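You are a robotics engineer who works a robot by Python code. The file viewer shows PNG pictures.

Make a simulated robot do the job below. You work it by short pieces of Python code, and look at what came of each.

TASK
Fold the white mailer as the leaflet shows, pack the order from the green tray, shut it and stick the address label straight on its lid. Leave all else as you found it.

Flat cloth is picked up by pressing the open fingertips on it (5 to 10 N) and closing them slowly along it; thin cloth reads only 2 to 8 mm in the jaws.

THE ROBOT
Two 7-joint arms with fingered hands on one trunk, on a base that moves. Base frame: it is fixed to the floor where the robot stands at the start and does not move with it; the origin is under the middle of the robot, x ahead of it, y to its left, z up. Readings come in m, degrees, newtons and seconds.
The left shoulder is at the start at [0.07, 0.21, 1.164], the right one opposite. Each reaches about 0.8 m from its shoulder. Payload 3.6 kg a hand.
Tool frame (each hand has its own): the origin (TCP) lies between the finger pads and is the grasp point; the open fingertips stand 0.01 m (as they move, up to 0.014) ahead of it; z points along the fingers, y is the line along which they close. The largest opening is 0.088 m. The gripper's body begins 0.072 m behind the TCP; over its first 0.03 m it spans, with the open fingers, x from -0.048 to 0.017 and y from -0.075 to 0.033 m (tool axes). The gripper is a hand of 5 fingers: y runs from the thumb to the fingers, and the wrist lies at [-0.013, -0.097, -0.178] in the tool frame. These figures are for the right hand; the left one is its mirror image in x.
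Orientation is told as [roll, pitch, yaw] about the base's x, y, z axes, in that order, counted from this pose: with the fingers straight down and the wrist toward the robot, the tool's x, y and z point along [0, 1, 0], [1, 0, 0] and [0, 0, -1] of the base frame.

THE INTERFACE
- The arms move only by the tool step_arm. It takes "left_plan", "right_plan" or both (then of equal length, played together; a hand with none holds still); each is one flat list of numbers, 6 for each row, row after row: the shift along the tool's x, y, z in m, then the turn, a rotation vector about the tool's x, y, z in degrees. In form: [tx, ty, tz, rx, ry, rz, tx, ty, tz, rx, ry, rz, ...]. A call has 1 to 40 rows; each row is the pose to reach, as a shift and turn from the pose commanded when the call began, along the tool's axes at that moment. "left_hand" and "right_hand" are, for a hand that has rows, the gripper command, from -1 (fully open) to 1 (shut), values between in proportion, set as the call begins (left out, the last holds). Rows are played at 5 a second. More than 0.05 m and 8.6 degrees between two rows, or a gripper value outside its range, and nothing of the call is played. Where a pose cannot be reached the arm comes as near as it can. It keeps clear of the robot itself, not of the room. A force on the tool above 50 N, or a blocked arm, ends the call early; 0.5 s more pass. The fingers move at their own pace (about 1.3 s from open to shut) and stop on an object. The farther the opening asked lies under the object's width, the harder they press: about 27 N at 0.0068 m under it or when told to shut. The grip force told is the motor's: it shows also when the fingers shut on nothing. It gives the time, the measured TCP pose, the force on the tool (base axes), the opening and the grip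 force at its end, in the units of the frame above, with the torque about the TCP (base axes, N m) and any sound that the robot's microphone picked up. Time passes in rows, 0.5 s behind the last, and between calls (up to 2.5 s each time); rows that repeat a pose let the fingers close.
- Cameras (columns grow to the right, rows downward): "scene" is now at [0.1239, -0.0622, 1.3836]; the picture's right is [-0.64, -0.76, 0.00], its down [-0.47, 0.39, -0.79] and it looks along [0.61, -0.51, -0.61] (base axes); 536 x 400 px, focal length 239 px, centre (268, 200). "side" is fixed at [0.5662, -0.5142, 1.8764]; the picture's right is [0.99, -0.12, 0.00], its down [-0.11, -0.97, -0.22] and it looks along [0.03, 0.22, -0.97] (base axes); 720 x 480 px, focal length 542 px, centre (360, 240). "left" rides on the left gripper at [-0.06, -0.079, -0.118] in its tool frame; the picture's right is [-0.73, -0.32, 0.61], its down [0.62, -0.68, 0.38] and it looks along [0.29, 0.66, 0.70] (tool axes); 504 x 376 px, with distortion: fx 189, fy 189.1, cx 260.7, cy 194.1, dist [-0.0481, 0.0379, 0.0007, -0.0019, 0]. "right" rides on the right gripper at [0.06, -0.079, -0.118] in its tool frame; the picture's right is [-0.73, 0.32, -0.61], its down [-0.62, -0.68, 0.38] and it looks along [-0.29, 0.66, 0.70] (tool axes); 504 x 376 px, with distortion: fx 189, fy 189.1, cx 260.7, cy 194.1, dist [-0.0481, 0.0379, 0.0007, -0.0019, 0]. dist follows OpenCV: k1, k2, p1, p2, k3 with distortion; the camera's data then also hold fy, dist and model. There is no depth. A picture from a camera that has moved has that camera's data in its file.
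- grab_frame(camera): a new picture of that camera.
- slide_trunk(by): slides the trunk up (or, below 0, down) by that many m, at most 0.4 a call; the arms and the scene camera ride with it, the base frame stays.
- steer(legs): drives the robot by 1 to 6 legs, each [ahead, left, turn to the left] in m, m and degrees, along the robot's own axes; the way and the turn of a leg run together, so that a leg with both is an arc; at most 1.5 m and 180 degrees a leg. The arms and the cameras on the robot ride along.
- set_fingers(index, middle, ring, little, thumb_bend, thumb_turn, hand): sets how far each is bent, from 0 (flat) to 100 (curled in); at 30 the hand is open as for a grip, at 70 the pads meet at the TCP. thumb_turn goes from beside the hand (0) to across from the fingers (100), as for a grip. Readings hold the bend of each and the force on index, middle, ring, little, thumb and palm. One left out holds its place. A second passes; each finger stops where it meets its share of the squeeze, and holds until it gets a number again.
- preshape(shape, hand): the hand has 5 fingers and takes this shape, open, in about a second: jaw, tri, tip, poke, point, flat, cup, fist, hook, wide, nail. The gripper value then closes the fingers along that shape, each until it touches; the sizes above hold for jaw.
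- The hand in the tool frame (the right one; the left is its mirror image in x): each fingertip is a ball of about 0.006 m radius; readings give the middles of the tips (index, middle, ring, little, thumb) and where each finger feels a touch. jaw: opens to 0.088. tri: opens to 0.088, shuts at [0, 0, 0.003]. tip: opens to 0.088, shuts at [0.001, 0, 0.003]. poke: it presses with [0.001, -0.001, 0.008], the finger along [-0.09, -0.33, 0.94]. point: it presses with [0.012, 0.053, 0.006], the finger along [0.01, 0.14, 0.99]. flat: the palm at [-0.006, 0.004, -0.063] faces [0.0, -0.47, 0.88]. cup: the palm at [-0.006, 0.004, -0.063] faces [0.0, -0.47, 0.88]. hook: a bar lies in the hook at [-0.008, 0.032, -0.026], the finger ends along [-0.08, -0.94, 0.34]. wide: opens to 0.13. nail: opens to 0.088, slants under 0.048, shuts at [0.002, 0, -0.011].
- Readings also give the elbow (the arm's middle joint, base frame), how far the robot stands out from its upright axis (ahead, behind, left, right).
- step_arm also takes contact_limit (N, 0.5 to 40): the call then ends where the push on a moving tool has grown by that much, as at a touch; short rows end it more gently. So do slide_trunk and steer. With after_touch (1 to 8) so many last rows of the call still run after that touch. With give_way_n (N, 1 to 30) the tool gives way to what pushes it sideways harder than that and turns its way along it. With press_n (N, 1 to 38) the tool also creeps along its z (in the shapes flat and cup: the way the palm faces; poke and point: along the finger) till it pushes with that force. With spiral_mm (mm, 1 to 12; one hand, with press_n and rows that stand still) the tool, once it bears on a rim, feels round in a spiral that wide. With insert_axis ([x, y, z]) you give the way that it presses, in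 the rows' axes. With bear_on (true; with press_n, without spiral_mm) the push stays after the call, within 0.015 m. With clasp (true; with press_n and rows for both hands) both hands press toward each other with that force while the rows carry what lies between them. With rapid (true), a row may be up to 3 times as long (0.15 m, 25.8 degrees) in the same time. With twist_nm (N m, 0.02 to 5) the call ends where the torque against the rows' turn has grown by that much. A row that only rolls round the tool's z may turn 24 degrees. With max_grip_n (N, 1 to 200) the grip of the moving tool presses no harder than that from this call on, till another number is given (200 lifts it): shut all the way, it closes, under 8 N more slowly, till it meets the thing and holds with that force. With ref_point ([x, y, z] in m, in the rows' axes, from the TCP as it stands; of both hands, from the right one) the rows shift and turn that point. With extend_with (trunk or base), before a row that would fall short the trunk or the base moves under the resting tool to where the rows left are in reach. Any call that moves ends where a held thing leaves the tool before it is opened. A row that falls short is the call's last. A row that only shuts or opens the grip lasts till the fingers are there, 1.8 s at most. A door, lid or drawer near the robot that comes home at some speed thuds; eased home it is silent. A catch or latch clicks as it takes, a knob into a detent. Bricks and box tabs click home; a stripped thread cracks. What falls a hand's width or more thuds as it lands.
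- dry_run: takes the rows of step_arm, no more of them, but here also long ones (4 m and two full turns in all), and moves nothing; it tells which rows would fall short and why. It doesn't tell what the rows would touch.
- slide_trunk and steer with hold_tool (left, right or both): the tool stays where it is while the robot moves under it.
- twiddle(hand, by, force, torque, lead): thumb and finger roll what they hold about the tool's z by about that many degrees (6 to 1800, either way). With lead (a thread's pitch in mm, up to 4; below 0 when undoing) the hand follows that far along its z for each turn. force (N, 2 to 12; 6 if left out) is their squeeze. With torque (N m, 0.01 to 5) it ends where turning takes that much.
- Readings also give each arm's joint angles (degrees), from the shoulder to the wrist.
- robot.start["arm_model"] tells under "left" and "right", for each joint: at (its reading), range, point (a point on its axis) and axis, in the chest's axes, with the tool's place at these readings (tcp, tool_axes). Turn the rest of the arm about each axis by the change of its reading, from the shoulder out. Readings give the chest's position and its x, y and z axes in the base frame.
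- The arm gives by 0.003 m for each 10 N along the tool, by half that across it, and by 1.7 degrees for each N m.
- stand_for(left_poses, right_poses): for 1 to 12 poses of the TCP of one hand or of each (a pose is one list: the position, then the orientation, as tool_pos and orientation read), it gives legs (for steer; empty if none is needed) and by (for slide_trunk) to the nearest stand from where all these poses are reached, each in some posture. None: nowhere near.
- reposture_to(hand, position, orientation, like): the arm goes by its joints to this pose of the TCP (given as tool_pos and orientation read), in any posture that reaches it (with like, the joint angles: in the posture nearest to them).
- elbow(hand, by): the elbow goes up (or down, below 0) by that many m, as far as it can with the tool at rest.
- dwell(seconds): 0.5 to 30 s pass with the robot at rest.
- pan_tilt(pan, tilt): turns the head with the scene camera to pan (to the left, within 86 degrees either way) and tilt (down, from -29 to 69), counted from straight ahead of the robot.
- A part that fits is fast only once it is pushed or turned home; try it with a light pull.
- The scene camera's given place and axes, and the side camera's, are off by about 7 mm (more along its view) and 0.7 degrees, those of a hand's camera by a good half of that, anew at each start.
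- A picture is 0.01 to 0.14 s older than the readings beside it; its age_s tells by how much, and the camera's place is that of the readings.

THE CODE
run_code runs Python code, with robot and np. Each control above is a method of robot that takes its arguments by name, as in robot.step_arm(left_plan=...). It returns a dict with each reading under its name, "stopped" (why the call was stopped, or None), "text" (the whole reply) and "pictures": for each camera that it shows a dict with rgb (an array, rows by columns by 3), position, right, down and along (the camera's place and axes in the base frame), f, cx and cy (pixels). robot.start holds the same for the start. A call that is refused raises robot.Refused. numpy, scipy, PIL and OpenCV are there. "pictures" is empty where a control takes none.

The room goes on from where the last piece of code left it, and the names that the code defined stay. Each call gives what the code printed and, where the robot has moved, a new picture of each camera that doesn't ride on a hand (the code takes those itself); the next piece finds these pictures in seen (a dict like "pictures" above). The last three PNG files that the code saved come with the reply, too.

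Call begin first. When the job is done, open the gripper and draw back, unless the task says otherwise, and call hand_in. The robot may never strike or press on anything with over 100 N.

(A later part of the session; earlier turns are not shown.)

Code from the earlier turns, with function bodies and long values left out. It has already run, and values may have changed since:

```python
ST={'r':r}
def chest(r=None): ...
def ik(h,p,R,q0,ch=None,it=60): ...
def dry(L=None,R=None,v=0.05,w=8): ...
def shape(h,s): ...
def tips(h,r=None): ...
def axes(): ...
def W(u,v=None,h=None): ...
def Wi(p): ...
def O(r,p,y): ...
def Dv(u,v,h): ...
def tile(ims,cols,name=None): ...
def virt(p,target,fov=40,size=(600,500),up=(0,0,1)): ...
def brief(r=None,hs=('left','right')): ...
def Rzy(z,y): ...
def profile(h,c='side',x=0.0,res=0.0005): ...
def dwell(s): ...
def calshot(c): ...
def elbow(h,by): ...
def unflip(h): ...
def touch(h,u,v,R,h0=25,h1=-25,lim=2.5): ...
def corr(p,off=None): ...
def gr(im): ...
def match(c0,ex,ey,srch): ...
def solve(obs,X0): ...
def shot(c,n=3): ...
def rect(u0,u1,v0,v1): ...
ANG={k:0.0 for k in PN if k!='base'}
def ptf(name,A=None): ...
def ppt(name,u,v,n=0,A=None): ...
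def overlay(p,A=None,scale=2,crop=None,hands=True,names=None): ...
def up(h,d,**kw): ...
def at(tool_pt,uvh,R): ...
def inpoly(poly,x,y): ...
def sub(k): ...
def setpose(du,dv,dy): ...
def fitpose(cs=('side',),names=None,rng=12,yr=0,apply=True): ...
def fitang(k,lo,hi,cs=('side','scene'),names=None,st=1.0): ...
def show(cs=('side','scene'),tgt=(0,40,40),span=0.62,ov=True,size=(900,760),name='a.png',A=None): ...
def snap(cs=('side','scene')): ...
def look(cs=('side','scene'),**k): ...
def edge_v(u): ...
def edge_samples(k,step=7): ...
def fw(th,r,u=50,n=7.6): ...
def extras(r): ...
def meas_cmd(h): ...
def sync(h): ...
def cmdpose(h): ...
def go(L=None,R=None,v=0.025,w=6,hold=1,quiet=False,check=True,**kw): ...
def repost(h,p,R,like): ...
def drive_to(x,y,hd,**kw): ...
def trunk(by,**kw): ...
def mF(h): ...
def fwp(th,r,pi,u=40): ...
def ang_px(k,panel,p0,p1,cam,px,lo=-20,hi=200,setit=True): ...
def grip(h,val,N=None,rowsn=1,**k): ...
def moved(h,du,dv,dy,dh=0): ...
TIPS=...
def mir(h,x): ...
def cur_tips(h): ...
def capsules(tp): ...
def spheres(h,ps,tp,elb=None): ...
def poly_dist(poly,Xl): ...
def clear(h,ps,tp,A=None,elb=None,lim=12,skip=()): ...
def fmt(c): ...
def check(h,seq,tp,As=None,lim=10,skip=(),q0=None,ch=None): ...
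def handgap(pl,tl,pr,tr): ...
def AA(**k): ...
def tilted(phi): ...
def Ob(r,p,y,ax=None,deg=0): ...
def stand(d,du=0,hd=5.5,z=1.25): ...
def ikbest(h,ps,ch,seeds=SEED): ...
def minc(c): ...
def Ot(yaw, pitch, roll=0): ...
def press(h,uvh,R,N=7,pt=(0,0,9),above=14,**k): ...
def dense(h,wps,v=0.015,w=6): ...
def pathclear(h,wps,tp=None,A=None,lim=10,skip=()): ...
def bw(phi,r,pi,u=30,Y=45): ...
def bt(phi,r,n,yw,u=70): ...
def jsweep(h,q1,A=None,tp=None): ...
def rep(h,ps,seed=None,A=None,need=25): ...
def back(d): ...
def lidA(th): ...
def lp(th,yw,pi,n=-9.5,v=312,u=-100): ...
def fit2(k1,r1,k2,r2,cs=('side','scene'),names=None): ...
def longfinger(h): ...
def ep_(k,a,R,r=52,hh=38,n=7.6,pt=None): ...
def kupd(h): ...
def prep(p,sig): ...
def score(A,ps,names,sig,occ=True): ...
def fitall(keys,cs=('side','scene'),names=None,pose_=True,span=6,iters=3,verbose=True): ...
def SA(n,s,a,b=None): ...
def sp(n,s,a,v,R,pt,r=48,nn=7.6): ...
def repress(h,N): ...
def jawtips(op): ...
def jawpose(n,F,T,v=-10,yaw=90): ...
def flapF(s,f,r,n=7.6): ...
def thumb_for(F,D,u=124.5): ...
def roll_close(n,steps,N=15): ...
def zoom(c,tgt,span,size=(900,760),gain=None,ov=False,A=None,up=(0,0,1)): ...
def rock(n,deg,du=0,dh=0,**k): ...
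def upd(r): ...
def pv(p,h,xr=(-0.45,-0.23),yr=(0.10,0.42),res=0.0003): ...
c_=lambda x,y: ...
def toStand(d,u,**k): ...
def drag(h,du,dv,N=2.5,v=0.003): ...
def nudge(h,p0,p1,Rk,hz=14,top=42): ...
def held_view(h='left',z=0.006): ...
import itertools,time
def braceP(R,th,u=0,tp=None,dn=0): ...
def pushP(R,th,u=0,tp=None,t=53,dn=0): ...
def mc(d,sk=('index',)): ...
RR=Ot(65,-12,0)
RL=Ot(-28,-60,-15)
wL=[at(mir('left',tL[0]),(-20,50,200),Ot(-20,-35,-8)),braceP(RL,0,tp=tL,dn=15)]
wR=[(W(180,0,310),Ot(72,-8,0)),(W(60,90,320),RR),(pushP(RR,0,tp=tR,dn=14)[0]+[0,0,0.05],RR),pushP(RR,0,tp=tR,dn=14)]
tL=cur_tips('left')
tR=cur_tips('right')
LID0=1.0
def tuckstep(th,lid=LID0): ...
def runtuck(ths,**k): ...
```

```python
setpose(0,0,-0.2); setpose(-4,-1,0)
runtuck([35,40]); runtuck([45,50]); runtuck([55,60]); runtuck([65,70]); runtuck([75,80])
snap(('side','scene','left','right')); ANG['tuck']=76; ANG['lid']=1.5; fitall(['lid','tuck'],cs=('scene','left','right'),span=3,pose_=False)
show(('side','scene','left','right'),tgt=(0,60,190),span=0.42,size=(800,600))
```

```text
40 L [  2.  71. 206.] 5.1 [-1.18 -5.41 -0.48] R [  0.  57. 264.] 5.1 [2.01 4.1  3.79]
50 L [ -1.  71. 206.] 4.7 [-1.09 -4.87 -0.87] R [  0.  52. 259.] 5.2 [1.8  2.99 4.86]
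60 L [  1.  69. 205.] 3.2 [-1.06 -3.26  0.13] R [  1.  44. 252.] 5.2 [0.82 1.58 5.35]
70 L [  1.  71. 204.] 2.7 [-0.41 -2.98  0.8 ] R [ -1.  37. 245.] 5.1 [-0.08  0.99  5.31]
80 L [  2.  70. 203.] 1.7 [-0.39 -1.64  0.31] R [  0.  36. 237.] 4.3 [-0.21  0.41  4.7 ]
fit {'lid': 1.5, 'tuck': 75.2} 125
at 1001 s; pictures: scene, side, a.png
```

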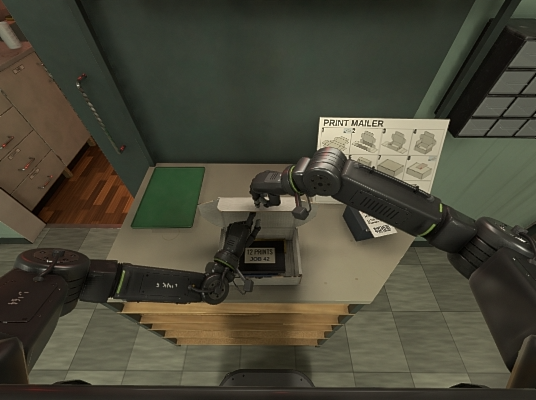

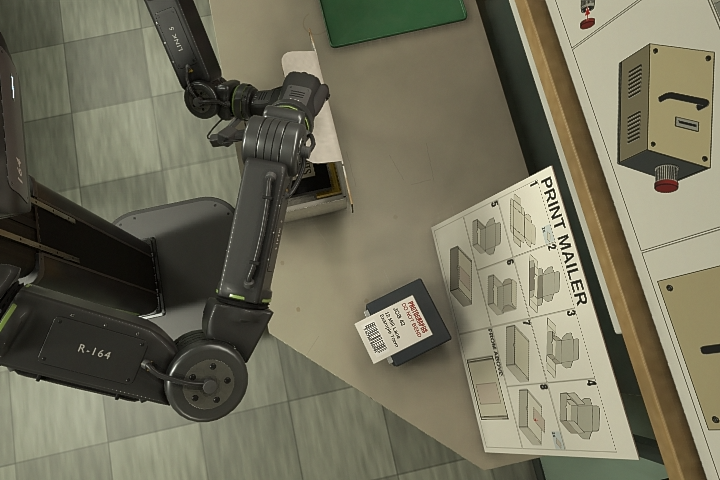

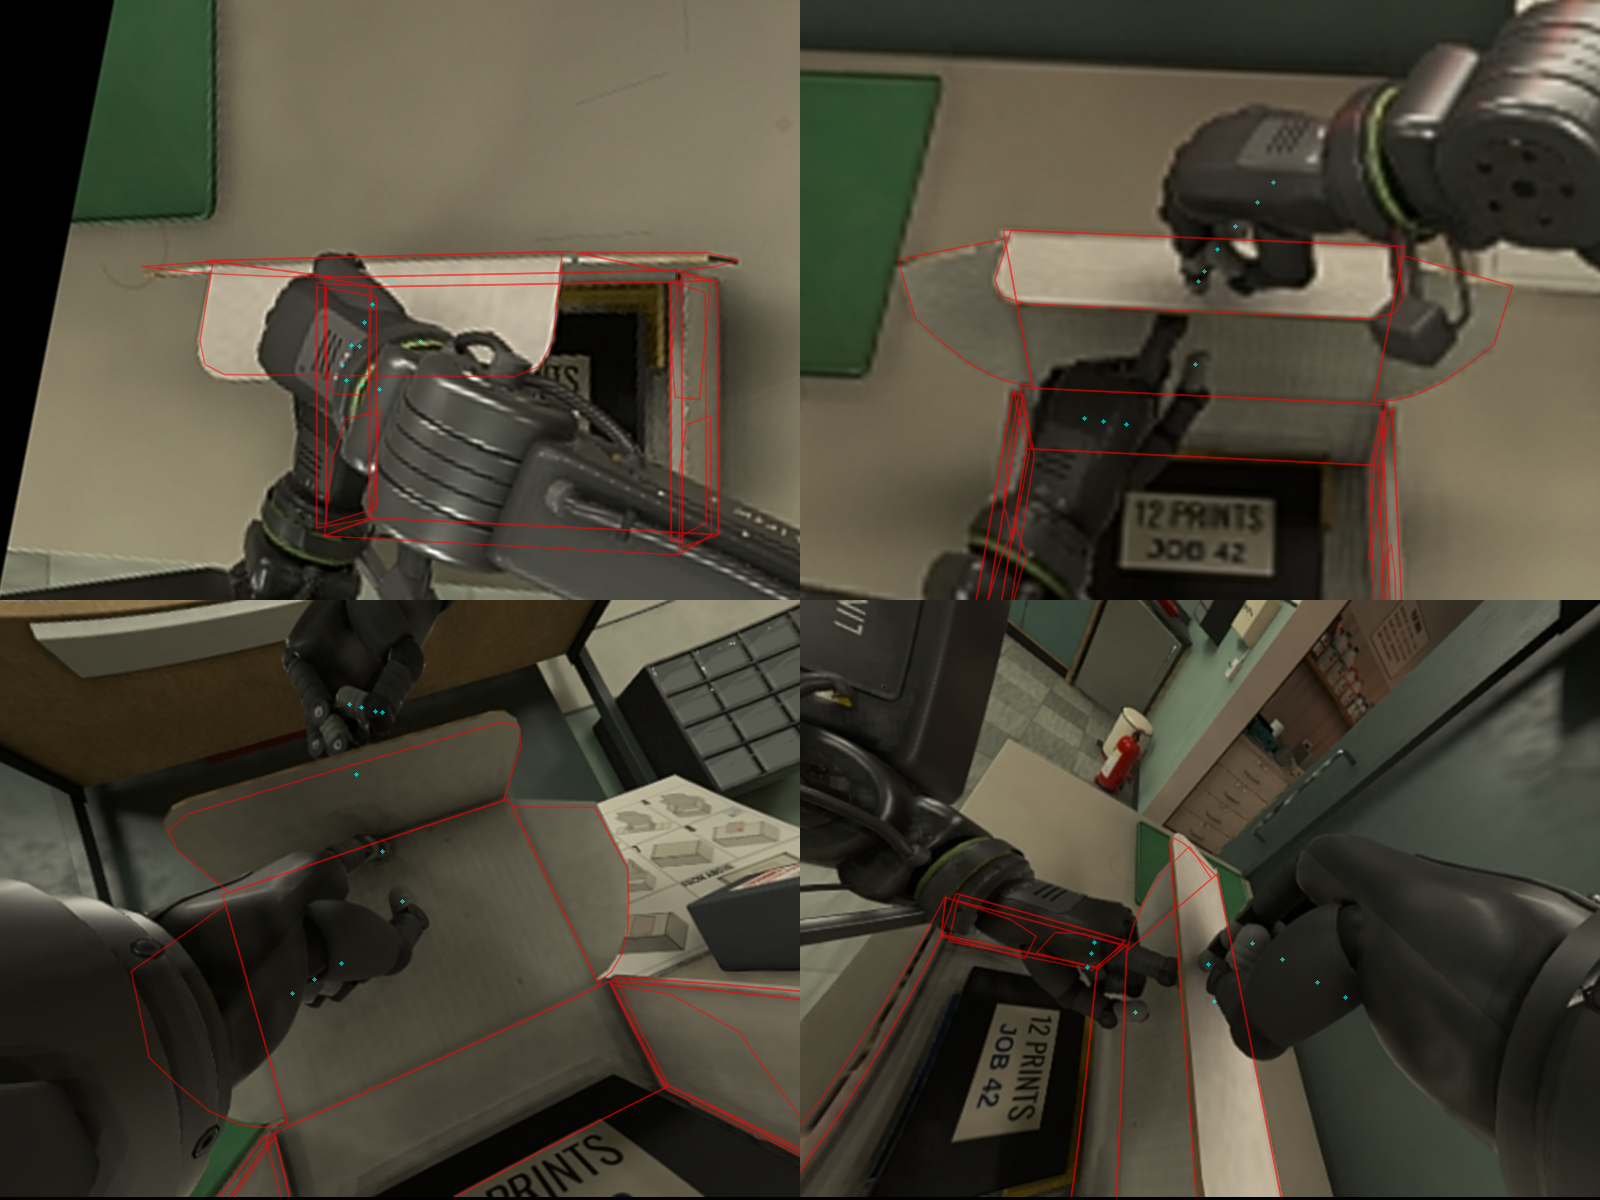

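```python
runtuck([85,90]); runtuck([95,100]); runtuck([103])
snap(('side','scene','left','right')); ANG['tuck']=98; ANG['lid']=1.5; fitall(['lid','tuck'],cs=('scene','left','right'),span=4,pose_=False)
show(('side','scene','left','right'),tgt=(0,60,190),span=0.42,size=(800,600))
```

```text
90 L [  1.  70. 202.] 2.0 [-0.3  -2.1  -0.05] R [ -1.  31. 227.] 4.4 [0.36 0.66 4.32]
100 L [  2.  71. 203.] 1.9 [-0.97 -2.19  0.25] R [ -2.  32. 218.] 3.7 [1.22 1.01 4.11]
103 L [  3.  70. 202.] 1.7 [ 0.14 -1.21  0.38] R [ -0.  32. 216.] 4.1 [0.57 0.15 3.95]
fit {'lid': 2.5, 'tuck': 98.2} 123
at 1005 s; pictures: scene, side, a.png
```

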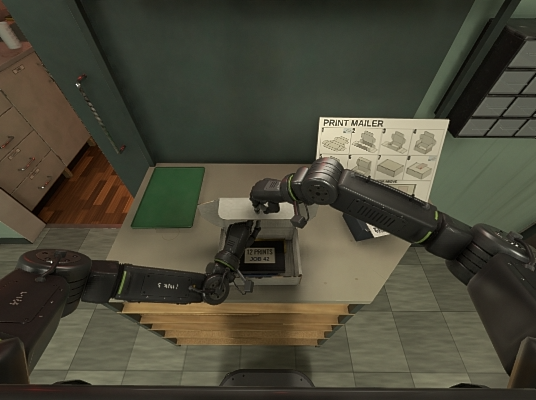

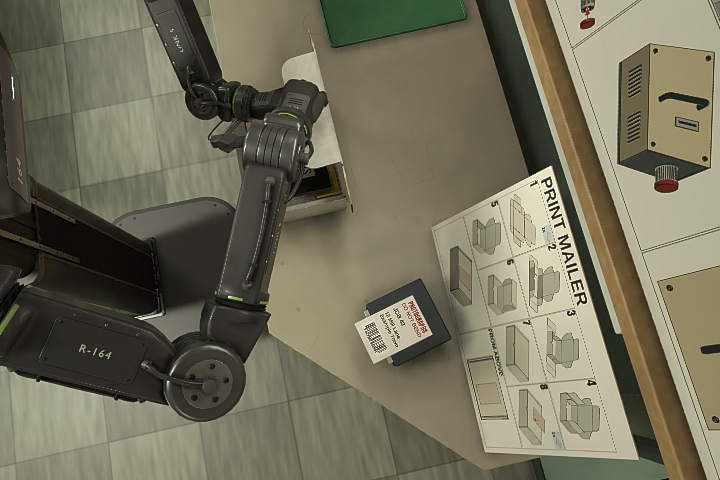

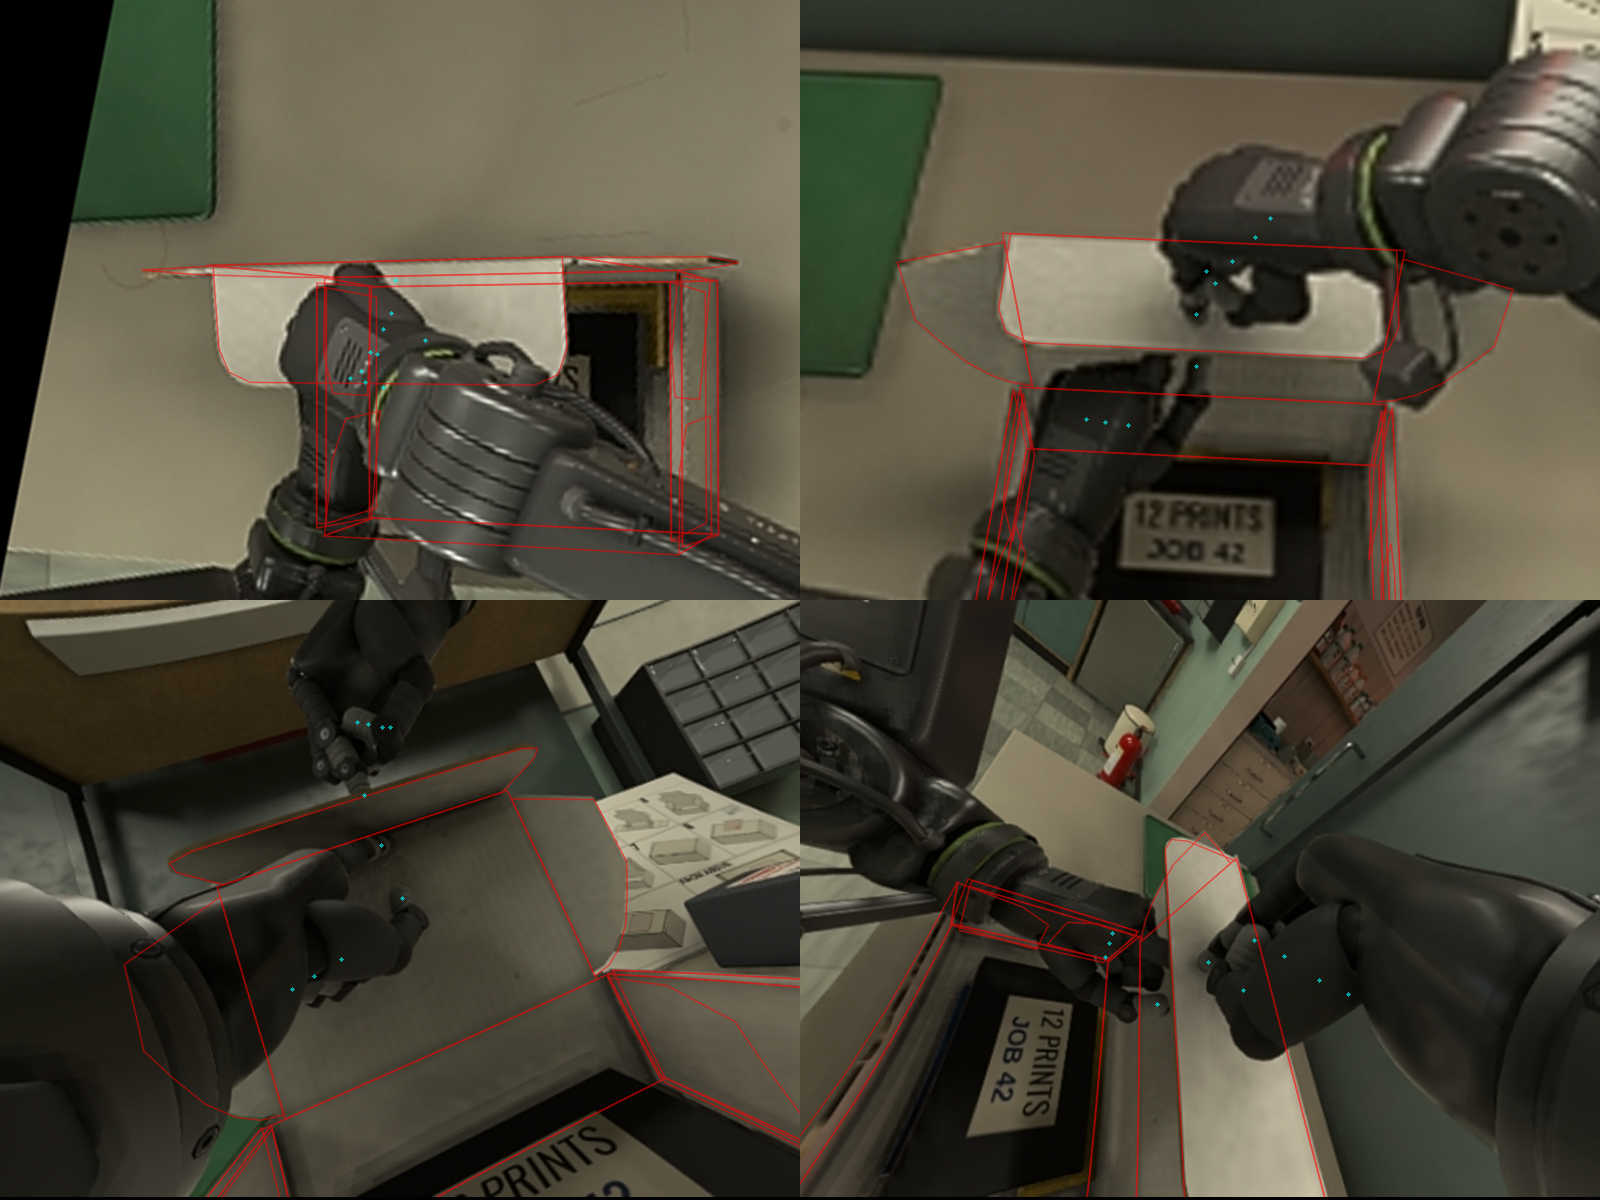

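```python
for th in (97,92,86,80,72,64,55):
    A=AA(lid=LID0,tuck=th); b=at(tR[0],ppt('tuck',0,288+52,-7.6,A),RR)
    go(R=[b],v=0.003,hold=3,quiet=True); r=ST['r']; print(th,r['right_finger forces'][0],mF('right'),r['left_finger forces'][0])
up('right',25,v=0.01,quiet=True)
go(L=moved('left',0,-15,0,-8),v=0.005,hold=3,quiet=True)
snap(('side','scene','left','right')); ANG['tuck']=68; ANG['lid']=0; fitall(['lid','tuck'],cs=('scene','left','right','side'),span=8,pose_=False)
show(('side','scene','left','right'),tgt=(0,60,190),span=0.42,size=(800,600))
```

```text
97 2.2 [0.89 0.8  2.7 ] 1.0
92 1.9 [ 0.21 -0.5   1.82] 0.2
86 1.2 [-0.22  0.52  1.42] 0.3
80 0.9 [-0.24  0.1   0.81] 0.1
72 0.1 [ 0.13 -0.11 -0.04] 0.0
64 0.0 [ 0.16 -0.09  0.27] 0.1
55 0.0 [-0.21  0.55 -0.07] 0.1
fit {'lid': 0.0, 'tuck': 67.5} 247
at 1016 s; pictures: scene, side, a.png
```

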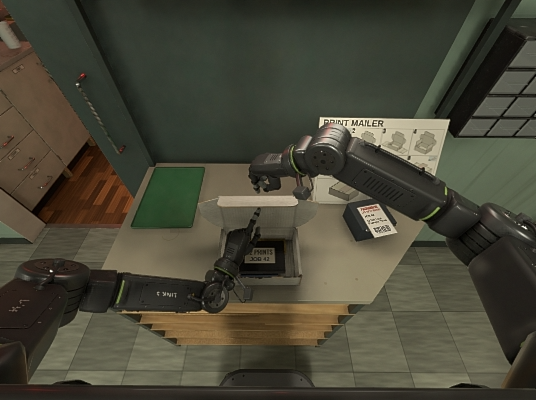

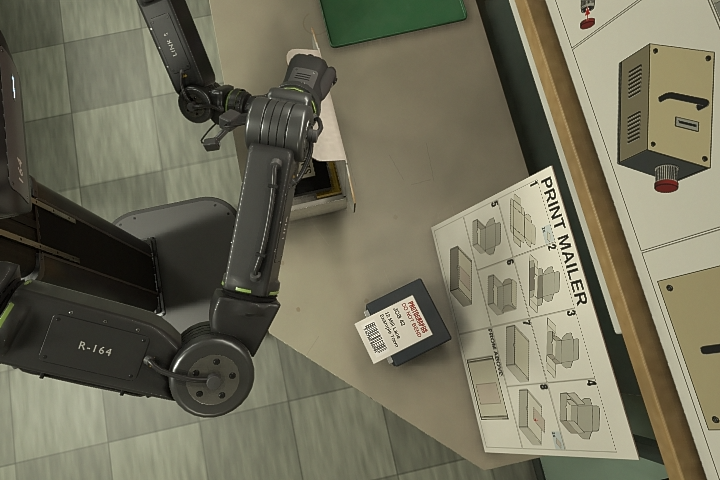

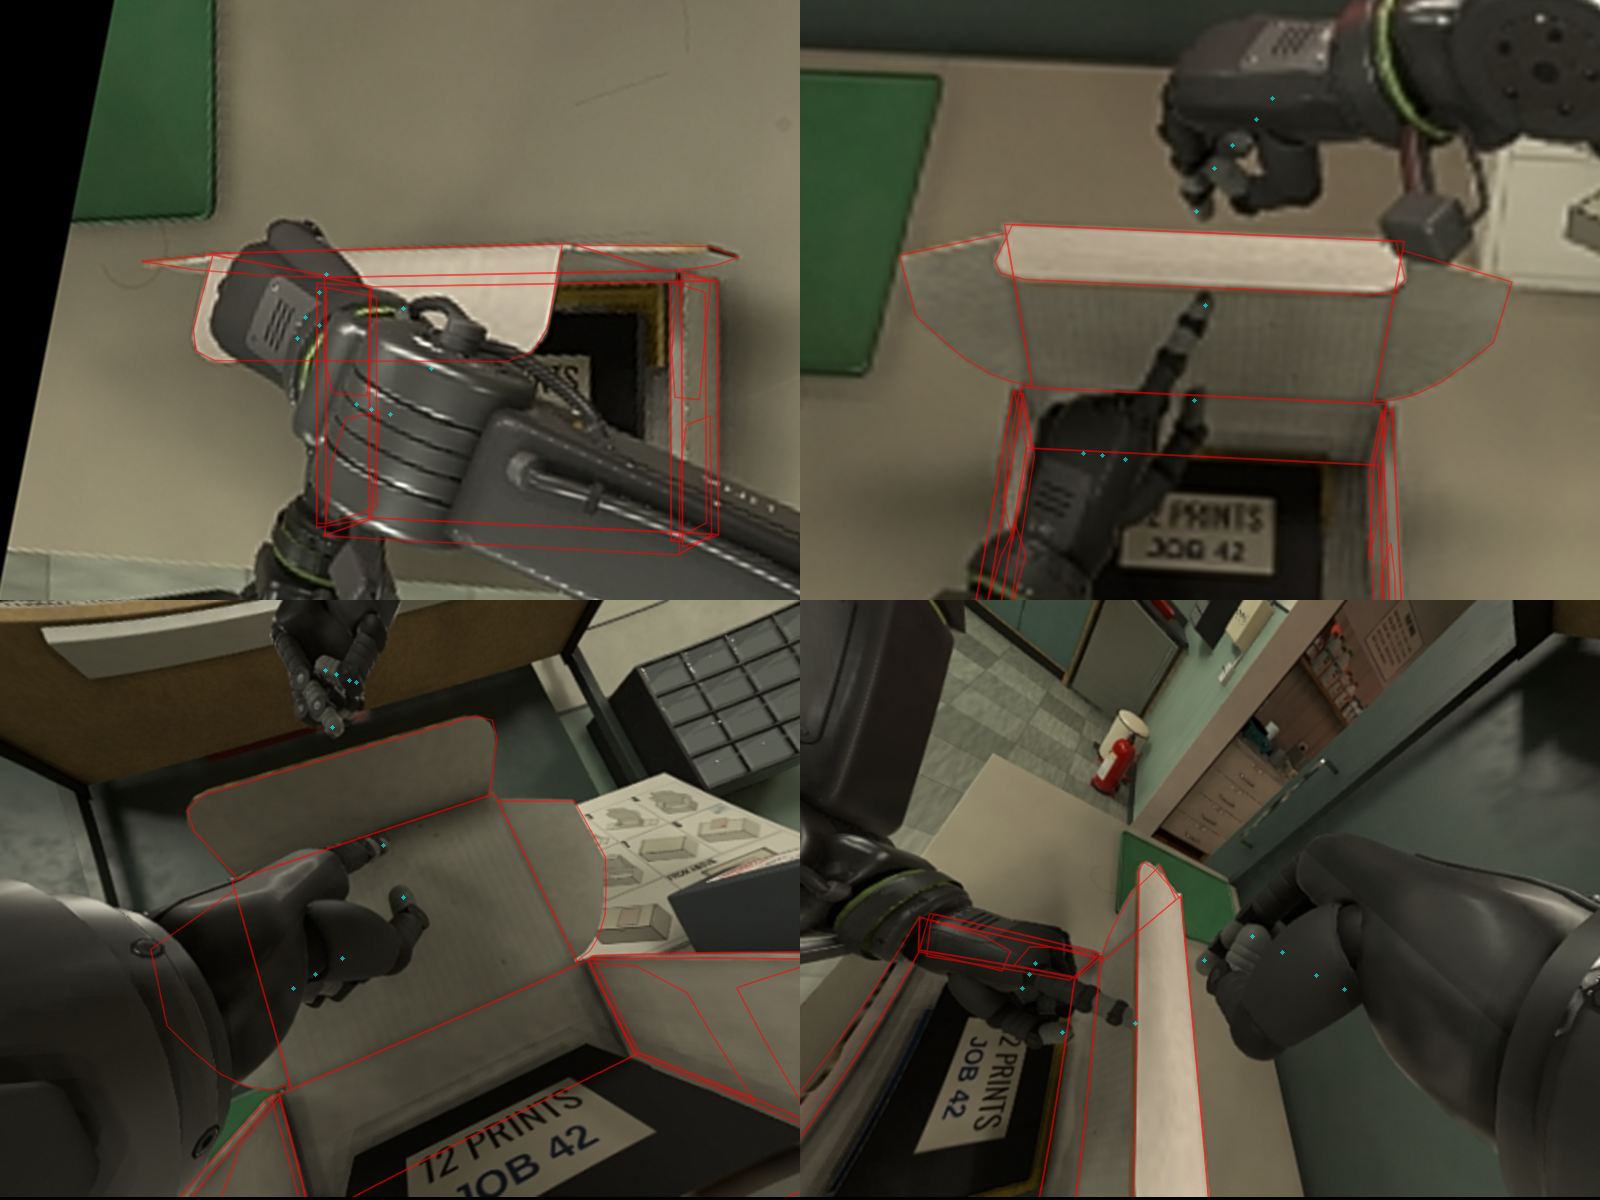

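```python
go(L=moved('left',-15,-50,0,0),v=0.015,quiet=True)
shape('left','poke'); dwell(1); sync('left'); tL=cur_tips('left')
RP=Ot(-45,0,0)
wL=[(W(-20,-30,120),Ot(-35,-25,-5)),(W(0,-15,70),RP)]
check('left',wL+[(W(0,-15,42),RP)],tL,lim=25); pathclear('left',wL,lim=20)
RD=Ot(90,-45,0)
def dustP(n,ph,R,tp,w=54,s=72,dn=0,A=None):
    sg=1 if n=='R' else -1; A=dict(A or ANG); A['dust'+n]=ph
    return at(mir('right' if n=='R' else 'left',tp[0]),ppt('dust'+n,sg*(104.5+w),143+s,-7.6-dn,A),R)
for ph in (0,30,60,90,118):
    b=dustP('R',ph,RD,tR); check('right',[b],tR,AA(dustR=ph),lim=25); print(handgap((W(0,-15,42),RP),tL,b,tR))
wR=[(W(120,70,300),Ot(75,-25,0)),(W(215,95,230),RD),(W(200,112,150),RD),dustP('R',0,RD,tR,dn=14)]
pathclear('right',wR,lim=25)
```

```text
0 l ik 0mm m23 q[46, 49, -95, 121, -21, -42, 88] | 
  1 l ik 0mm m36 q[58, 35, -99, 106, 27, -45, 50] | 
  2 l ik 0mm m37 q[50, 34, -92, 101, 26, -44, 43] | thumb-front:20
 path left 
  0 r ik 0mm m0 q[52, 29, -67, 38, 153, -81, -113] | index-dustR:-7 middle-dustR:5 thumb-dustR:13 palm-dustR:18 ring-dustR:20
(153, 'palm', 'index')
  0 r ik 0mm m2 q[40, 32, -46, 53, 135, -79, -105] | index-dustR:-4 middle-dustR:5 thumb-dustR:18 ring-dustR:21 palm-dustR:22
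(136, 'palm', 'index')
  0 r ik 0mm m7 q[33, 34, -42, 64, 132, -74, -101] | index-dustR:-0 middle-dustR:2 ring-dustR:16 thumb-dustR:24
(113, 'palm', 'index')
  0 r ik 0mm m10 q[30, 32, -40, 70, 129, -71, -98] | middle-dustR:-2 index-dustR:-0 ring-dustR:6 little-dustR:18 little-lid:25
(86, 'palm', 'index')
  0 r ik 0mm m12 q[30, 29, -40, 70, 126, -69, -96] | middle-dustR:-5 ring-dustR:-5 index-dustR:-0 little-dustR:-0 little-lid:9 palm-dustR:12 palm-lid:12 palm-tuck:16 ring-tuck:19 little-tuck:19 ring-lid:20 middle-tuck:21
(66, 'palm', 'index')
 path right index-dustR:6 thumb-dustR:19 middle-dustR:19 palm-dustR:20
at 1020 s; pictures: scene, side
```

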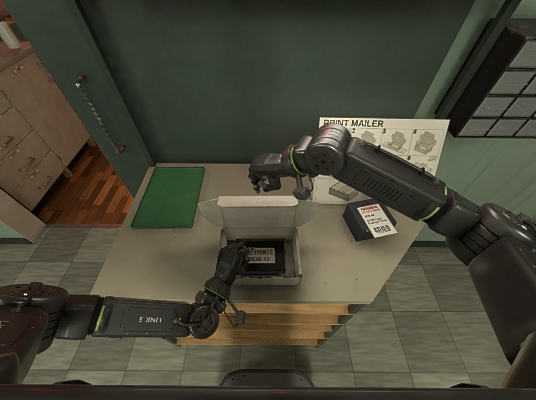

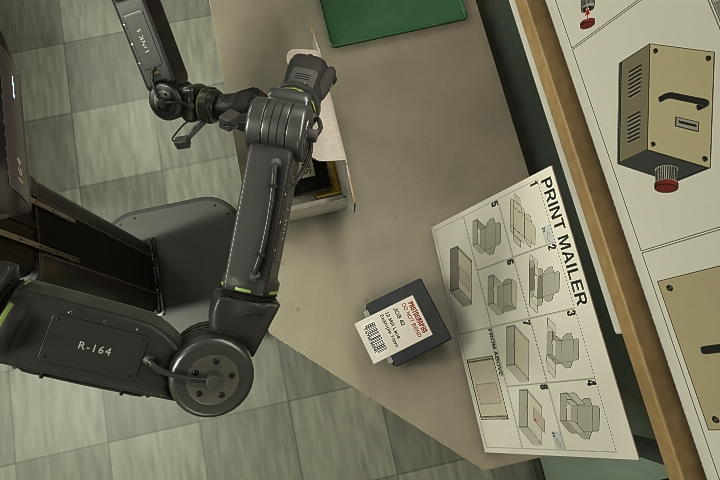

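```python
go(L=wL,v=0.02,hold=2)
def searchD(n,tp,phs,ch,yaws,pits,rolls,seed,w=54,s=72,top=4):
    h='right' if n=='R' else 'left'; sg=1 if n=='R' else -1
    for ph in phs:
        res=[]
        for yw,pt,rl in itertools.product(yaws,pits,rolls):
            R=Ot(sg*yw,pt,sg*rl); ps=dustP(n,ph,R,tp,w=w,s=s); A=AA(**{'dust'+n:ph})
            d=clear(h,ps,tp,A,lim=25); c=min(mc(d),25); ci=min([v for k,v in d.items() if k[0]=='index']+[0])
            if ci<-1 or c<6: continue
            q,ep,er,mg,_=ik(h,ps[0],ps[1],seed,ch,it=30); m=min(mg,q[3]-25) if ep<0.001 else -9
            res.append((round(min(c*1.5,m)),yw,pt,rl,round(c),round(m),np.round(q).astype(int).tolist()))
        print(ph,len(res)); [print('  ',x) for x in sorted(res)[::-1][:top]]
t0=time.time()
searchD('R',np.array(TIPS['point']),(0,60,118),chest(),(40,60,80,95),(0,-15,-30,-45),(-15,0,15,30),[50,35,-60,80,90,-50,-50])
print(time.time()-t0)
```

```text
L uvh[  0.  -17.8  70.7] o[  0.3   0.  -44.7] F[-1.2  0.4  0.3] w0.0 g0.2 ff[0.0, 0.0, 0.1, 0.0, 0.1, 0.0] q[80, 28, -126, 107, 19, -37, 80]
0 20
   (21, 60, -30, 30, 14, 22, [29, 38, -37, 66, 122, -59, -62])
   (17, 60, -15, 30, 12, 17, [42, 40, -52, 65, 117, -64, -52])
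   (17, 60, -15, 15, 12, 28, [38, 45, -51, 78, 108, -53, -53])
   (17, 40, -15, 30, 11, 42, [29, 49, -47, 87, 106, -39, -29])
60 57
   (34, 80, -15, -15, 22, 38, [34, 52, -52, 95, 101, -43, -76])
   (34, 60, -30, 15, 23, 39, [17, 47, -37, 89, 118, -42, -66])
   (34, 60, -45, 0, 23, 34, [6, 34, -20, 84, 124, -47, -97])
   (34, 60, -45, -15, 23, 36, [4, 34, -18, 87, 122, -45, -110])
118 59
   (38, 80, -15, -15, 25, 42, [36, 49, -58, 99, 91, -39, -64])
   (38, 60, -15, 15, 25, 40, [34, 49, -56, 98, 95, -41, -34])
   (38, 60, -15, 0, 25, 38, [35, 52, -61, 106, 74, -33, -24])
   (38, 60, -30, 15, 25, 46, [19, 45, -44, 95, 111, -35, -58])
8.863781213760376
at 1024 s; pictures: scene, side
```

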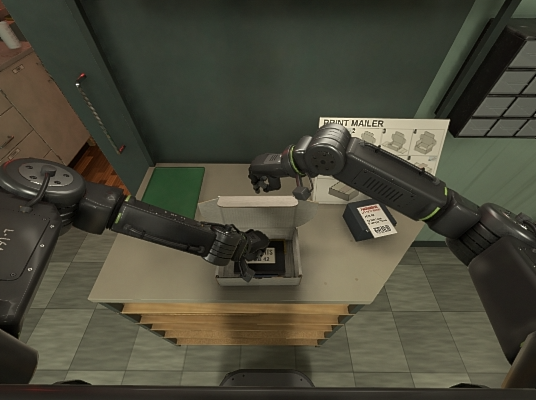

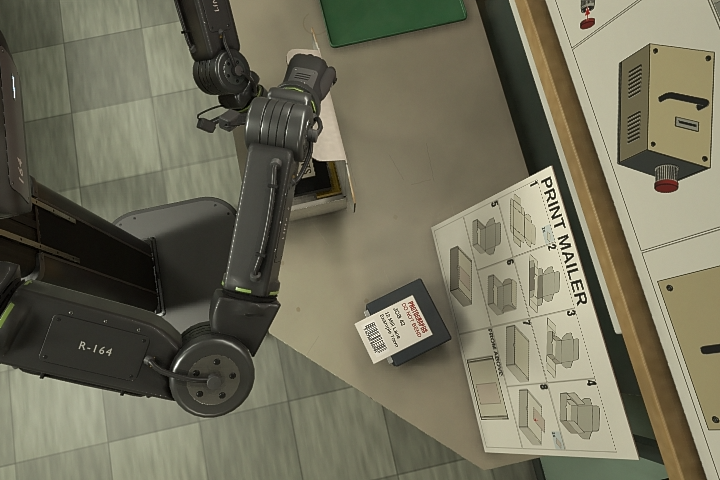

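```python
go(R=[(W(200,50,300),Ot(60,-20,10))],v=0.025,quiet=True)
shape('right','point'); dwell(1); sync('right'); tR=cur_tips('right'); print(tR.round(0).tolist())
def RDf(n,ph):
    sg=1 if n=='R' else -1; k=np.clip(ph/70,0,1); return Ot(sg*(56+4*k),-24,sg*(26-16*k))
for ph in (0,20,40,60,90,118):
    b=dustP('R',ph,RDf('R',ph),tR); check('right',[b],tR,AA(dustR=ph),lim=22); print(handgap((W(0,-15,42),RP),tL,b,tR))
b0=dustP('R',0,RDf('R',0),tR,dn=16,w=56)
wR=[(b0[0]+Dv(45,0,90),b0[1]),(b0[0]+Dv(30,0,0),b0[1]),b0]
if pathclear('right',wR,lim=25)>7:
    go(R=wR,v=0.02,hold=3)
    press('left',(0,-15,33),RP,N=11)
snap(('side','scene','left','right')); fitall(['lid','tuck','dustR'],span=3)
show(('side','scene','left','right'),tgt=(70,60,130),span=0.42,size=(800,600))
```

```text
[[12.0, 54.0, 1.0], [-8.0, -6.0, -48.0], [-21.0, -9.0, -52.0], [-31.0, -8.0, -56.0], [15.0, 26.0, -23.0]]
  0 r ik 0mm m26 q[28, 41, -37, 74, 114, -55, -54] | index-dustR:-1 thumb-dustR:17
(153, 'palm', 'index')
  0 r ik 0mm m30 q[24, 44, -37, 81, 113, -51, -55] | index-dustR:-0 thumb-dustR:19
(143, 'palm', 'index')
  0 r ik 0mm m34 q[22, 47, -38, 87, 111, -47, -56] | index-dustR:-0
(129, 'palm', 'index')
  0 r ik 0mm m40 q[21, 49, -41, 93, 108, -41, -56] | index-dustR:-0
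(113, 'palm', 'index')
  0 r ik 0mm m46 q[22, 50, -46, 98, 104, -35, -52] | index-dustR:-0
(86, 'palm', 'index')
  0 r ik 0mm m45 q[25, 48, -50, 99, 99, -33, -47] | index-dustR:-0
(66, 'palm', 'index')
 path right index-dustR:15 thumb-dustR:17
 R uvh[205.1  79.7 116.9] o[ 28.1 -21.1  44.6] F[-0.3  0.1  0.2] w80.7 g0.0 ff[0.0, 0.0, 0.0, 0.1, 0.0, 0.0] q[34, 42, -46, 70, 121, -52, -57]
  STOPPED (9 rows): stopped in row 7 (left hand): the force on the tool changed by as much as was asked; the commanded pose now li
 L uvh[  1.3 -14.2  41.5] o[ -0.2   0.2 -44.7] F[-0.9 -1.2  9.4] w0.0 g0.0 ff[9.5, 0.0, 0.0, 0.1, 0.0, 0.1] q[75, 27, -125, 101, 16, -35, 79]
  press [-0.68 -0.39  9.98]
fit {'lid': 0.8, 'tuck': 66.9, 'dustR': -0.4, '_u': -0.2, '_v': 0.9, '_y': 0.2} 214
at 1038 s; pictures: scene, side, a.png
```

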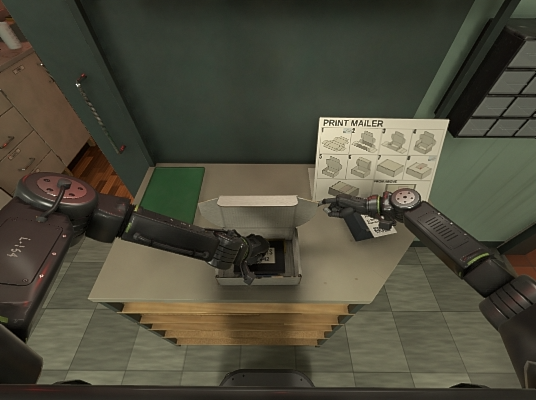

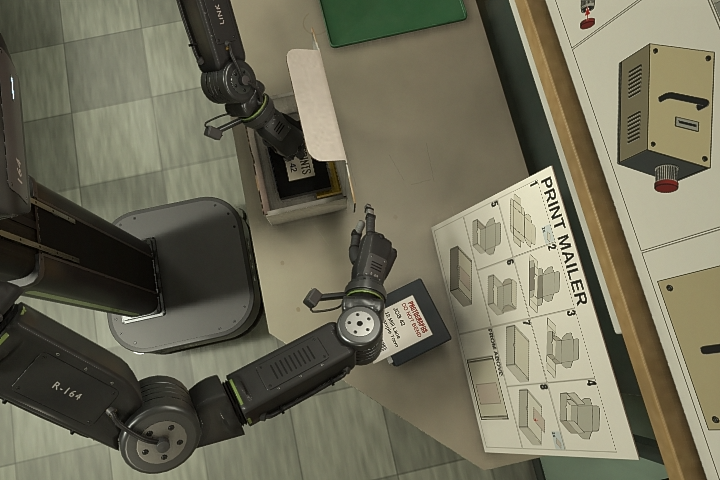

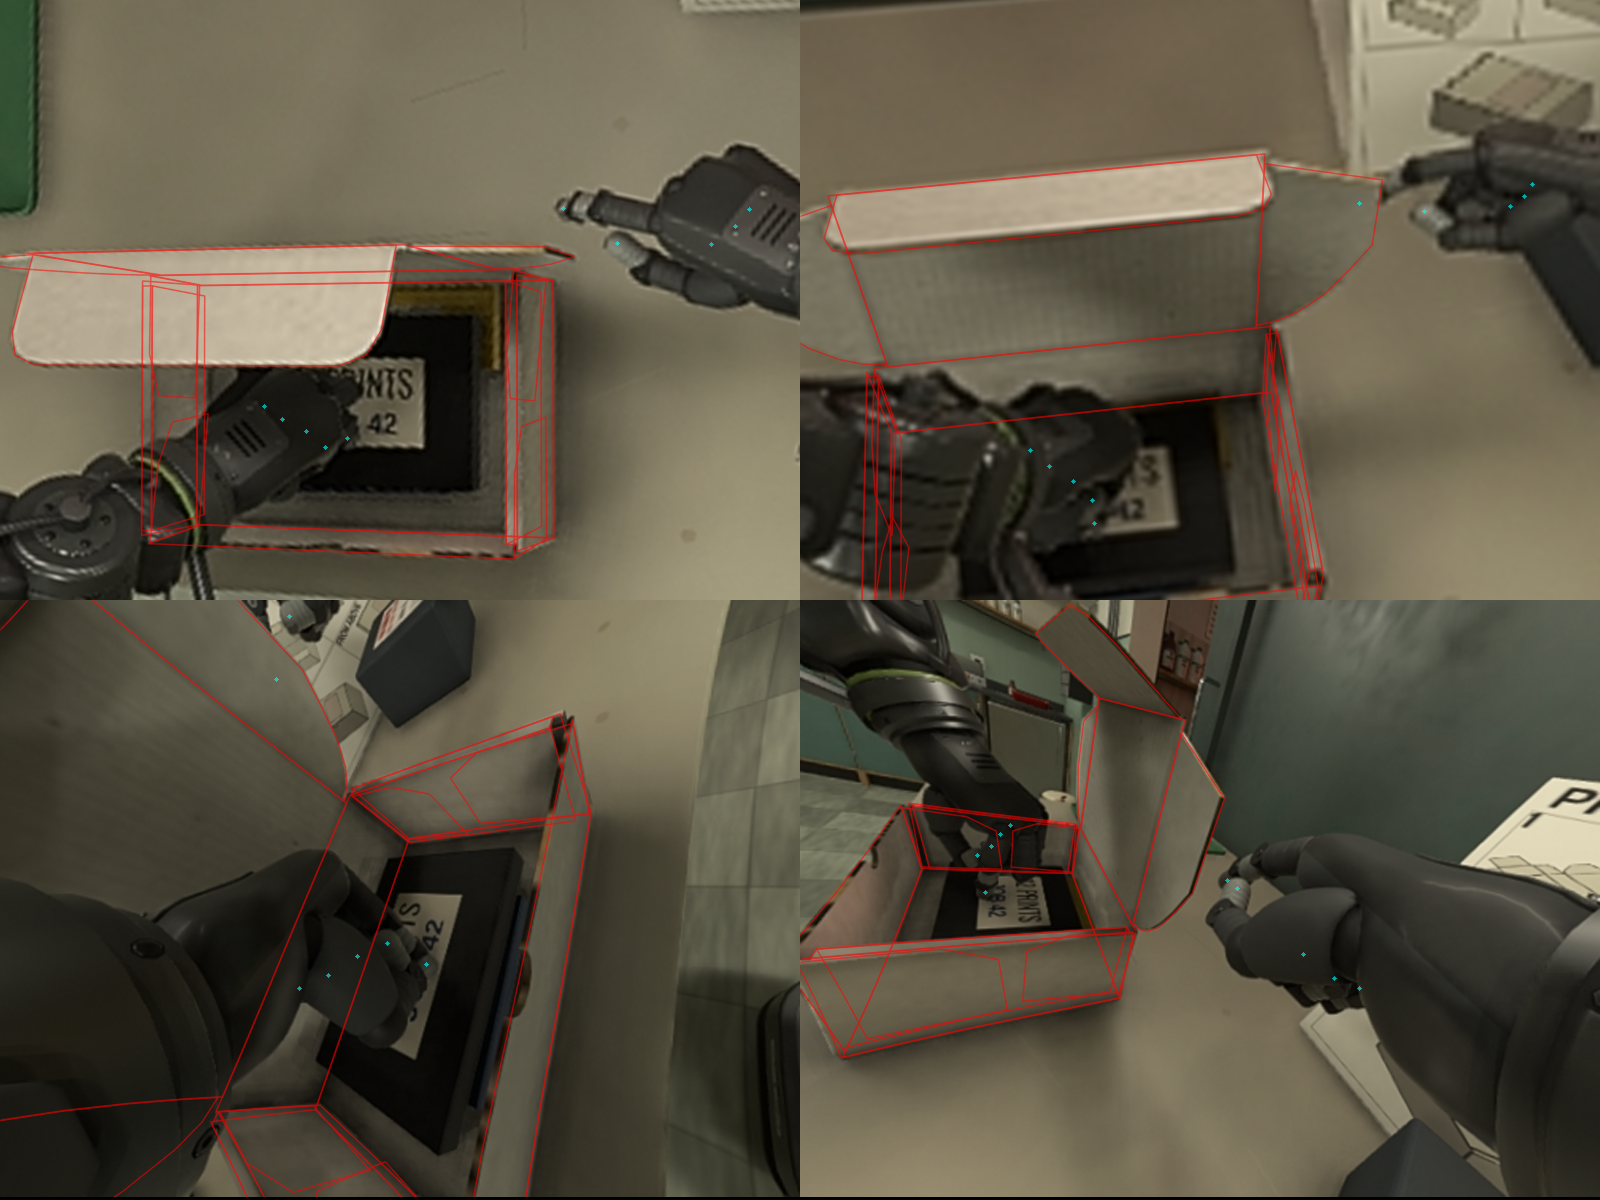

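```python
def rundust(n,steps,tp,s=70):
    h='right' if n=='R' else 'left'; o='left' if n=='R' else 'right'
    wp=[dustP(n,ph,RDf(n,ph),tp,w=w,s=s,A=AA(lid=ld)) for ph,ld,w in steps]
    go(**{n:wp},v=0.003,w=3,hold=3,quiet=True); r=ST['r']
    print(steps[-1],Wi(tips(h))[0].round(0),r[h+'_finger forces'][0],r[h+'_finger forces'][4],mF(h),'pin',mF(o))
rundust('R',[(0,0,55)],tR); rundust('R',[(8,3,55)],tR); rundust('R',[(16,6,55)],tR); rundust('R',[(25,8,55)],tR); rundust('R',[(35,8,54)],tR)
snap(('side','scene','left','right')); ANG.update(lid=8,dustR=30); fitall(['lid','dustR'],span=8,pose_=False,cs=('side','scene','right'))
show(('side','scene','left','right'),tgt=(70,60,130),span=0.42,size=(800,600))
```

```text
(0, 0, 55) [159.  90. 140.] 0.1 0.0 [-0.09  0.11  0.18] pin [-1.02 -2.38  9.54]
(8, 3, 55) [163.  76. 141.] 1.0 0.1 [-0.17  1.16  0.1 ] pin [-1.46 -2.35 10.48]
(16, 6, 55) [162.  67. 141.] 1.0 0.1 [-0.19  1.32  0.23] pin [0.99 0.64 7.58]
(25, 8, 55) [161.  54. 138.] 1.6 0.2 [0.8  1.68 0.63] pin [0.24 0.16 8.52]
(35, 8, 54) [155.  48. 137.] 1.4 0.0 [1.32 1.23 0.52] pin [1.23 1.16 6.46]
fit {'lid': 13.5, 'dustR': 25.5} 182
at 1049 s; pictures: scene, side, a.png
```

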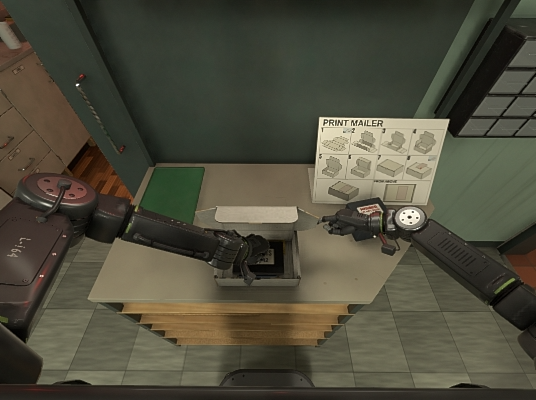

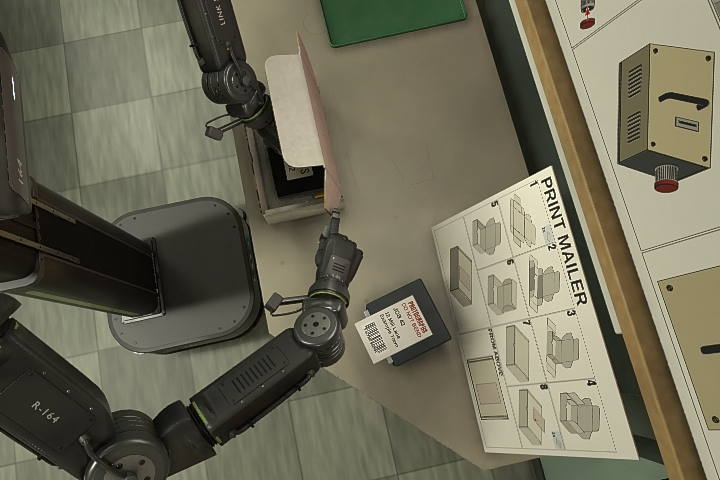

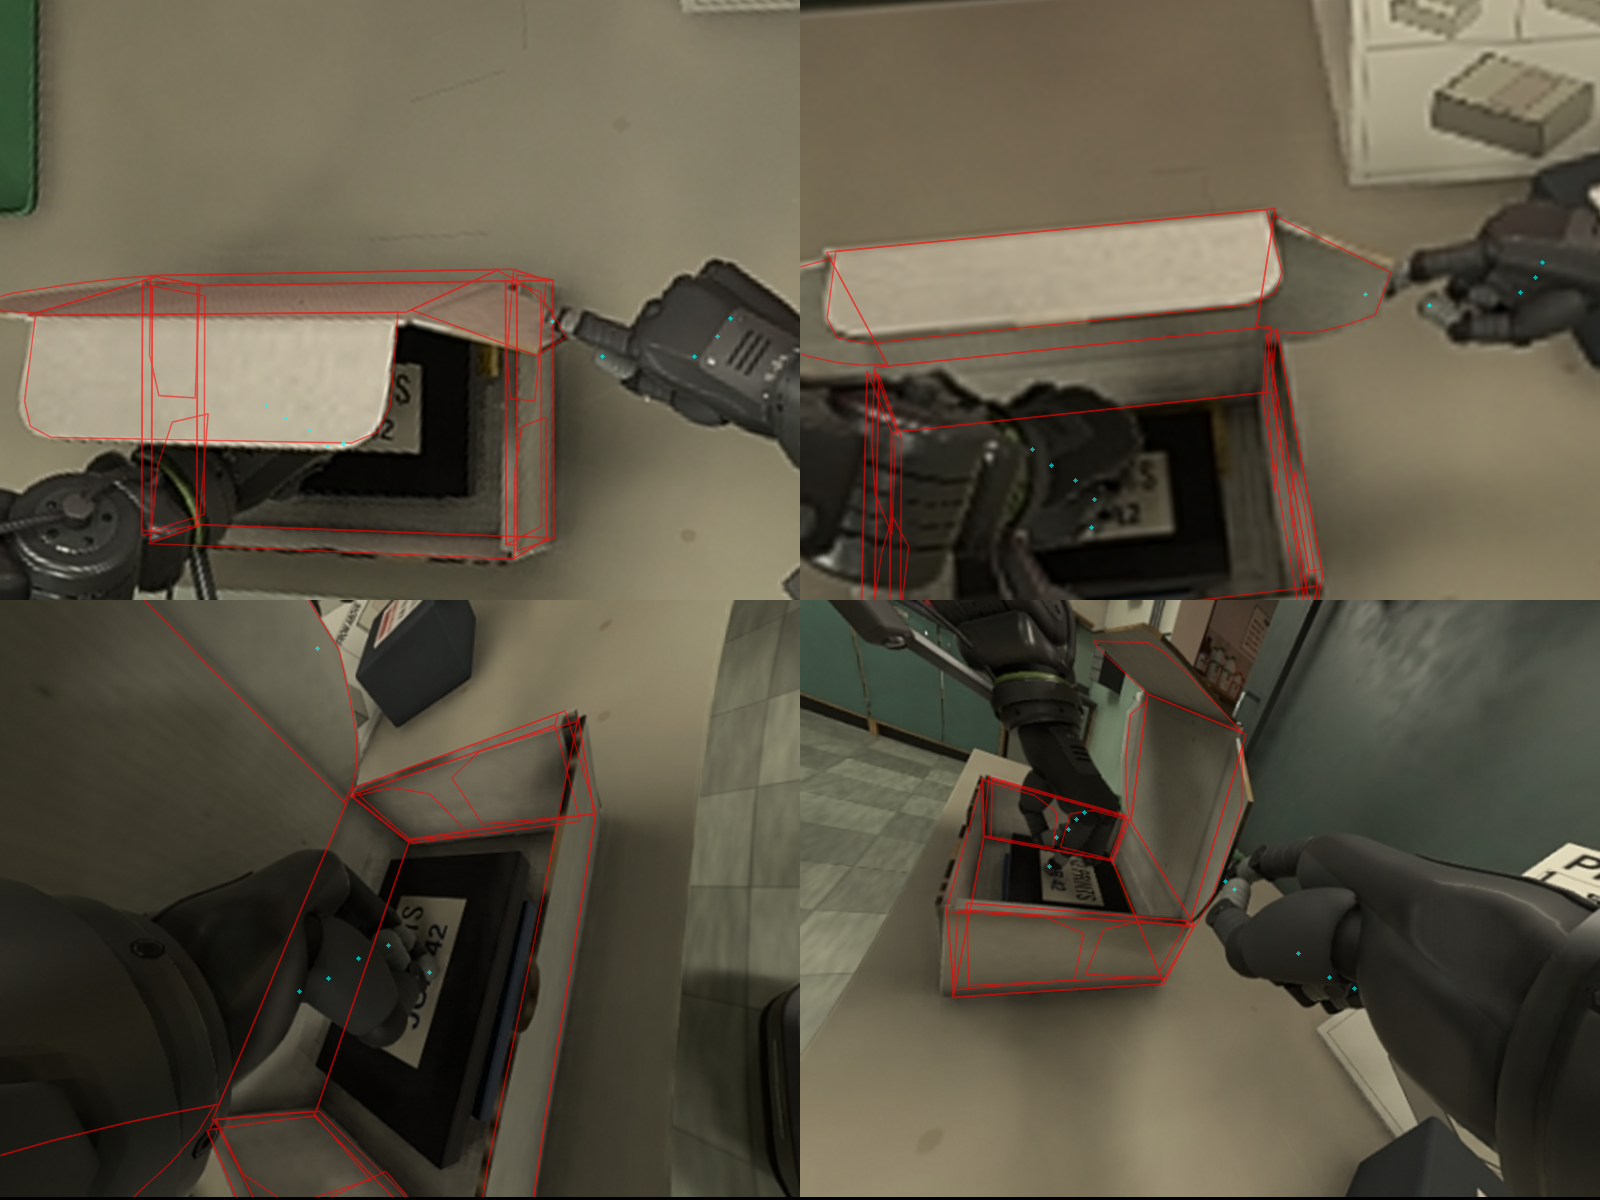

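```python
repress('left',13)
snap(('side','scene','right')); fitall(['lid','dustR'],span=4,cs=('side','scene','right'))
rundust('R',[(42,8,54)],tR); rundust('R',[(50,6,54)],tR); rundust('R',[(58,3,53)],tR); rundust('R',[(66,1,52)],tR)
snap(('side','scene','left','right')); ANG.update(lid=5,dustR=62); fitall(['lid','dustR'],span=8,pose_=False,cs=('side','scene','right'))
show(('side','scene','left','right'),tgt=(70,60,130),span=0.42,size=(800,600))
```

```text
press left [-1.77 -0.68 14.88]
fit {'lid': 13.0, 'dustR': 20.0, '_u': -1.5, '_v': -1.8, '_y': -1.3} 233
(42, 8, 54) [151.  41. 139.] 2.4 0.1 [ 1.54  1.92 -0.8 ] pin [-3.88 -3.62 17.29]
(50, 6, 54) [148.  36. 138.] 2.5 0.0 [ 1.92  2.27 -0.98] pin [-5.17 -5.06 18.5 ]
(58, 3, 53) [141.  37. 142.] 2.4 0.0 [ 2.5   1.42 -0.4 ] pin [-4.33 -4.56 18.58]
(66, 1, 52) [135.  36. 139.] 3.0 0.0 [ 2.91  1.54 -0.22] pin [ 0.29  1.8  14.88]
fit {'lid': 12.5, 'dustR': 55.0} 211
at 1059 s; pictures: scene, side, a.png
```

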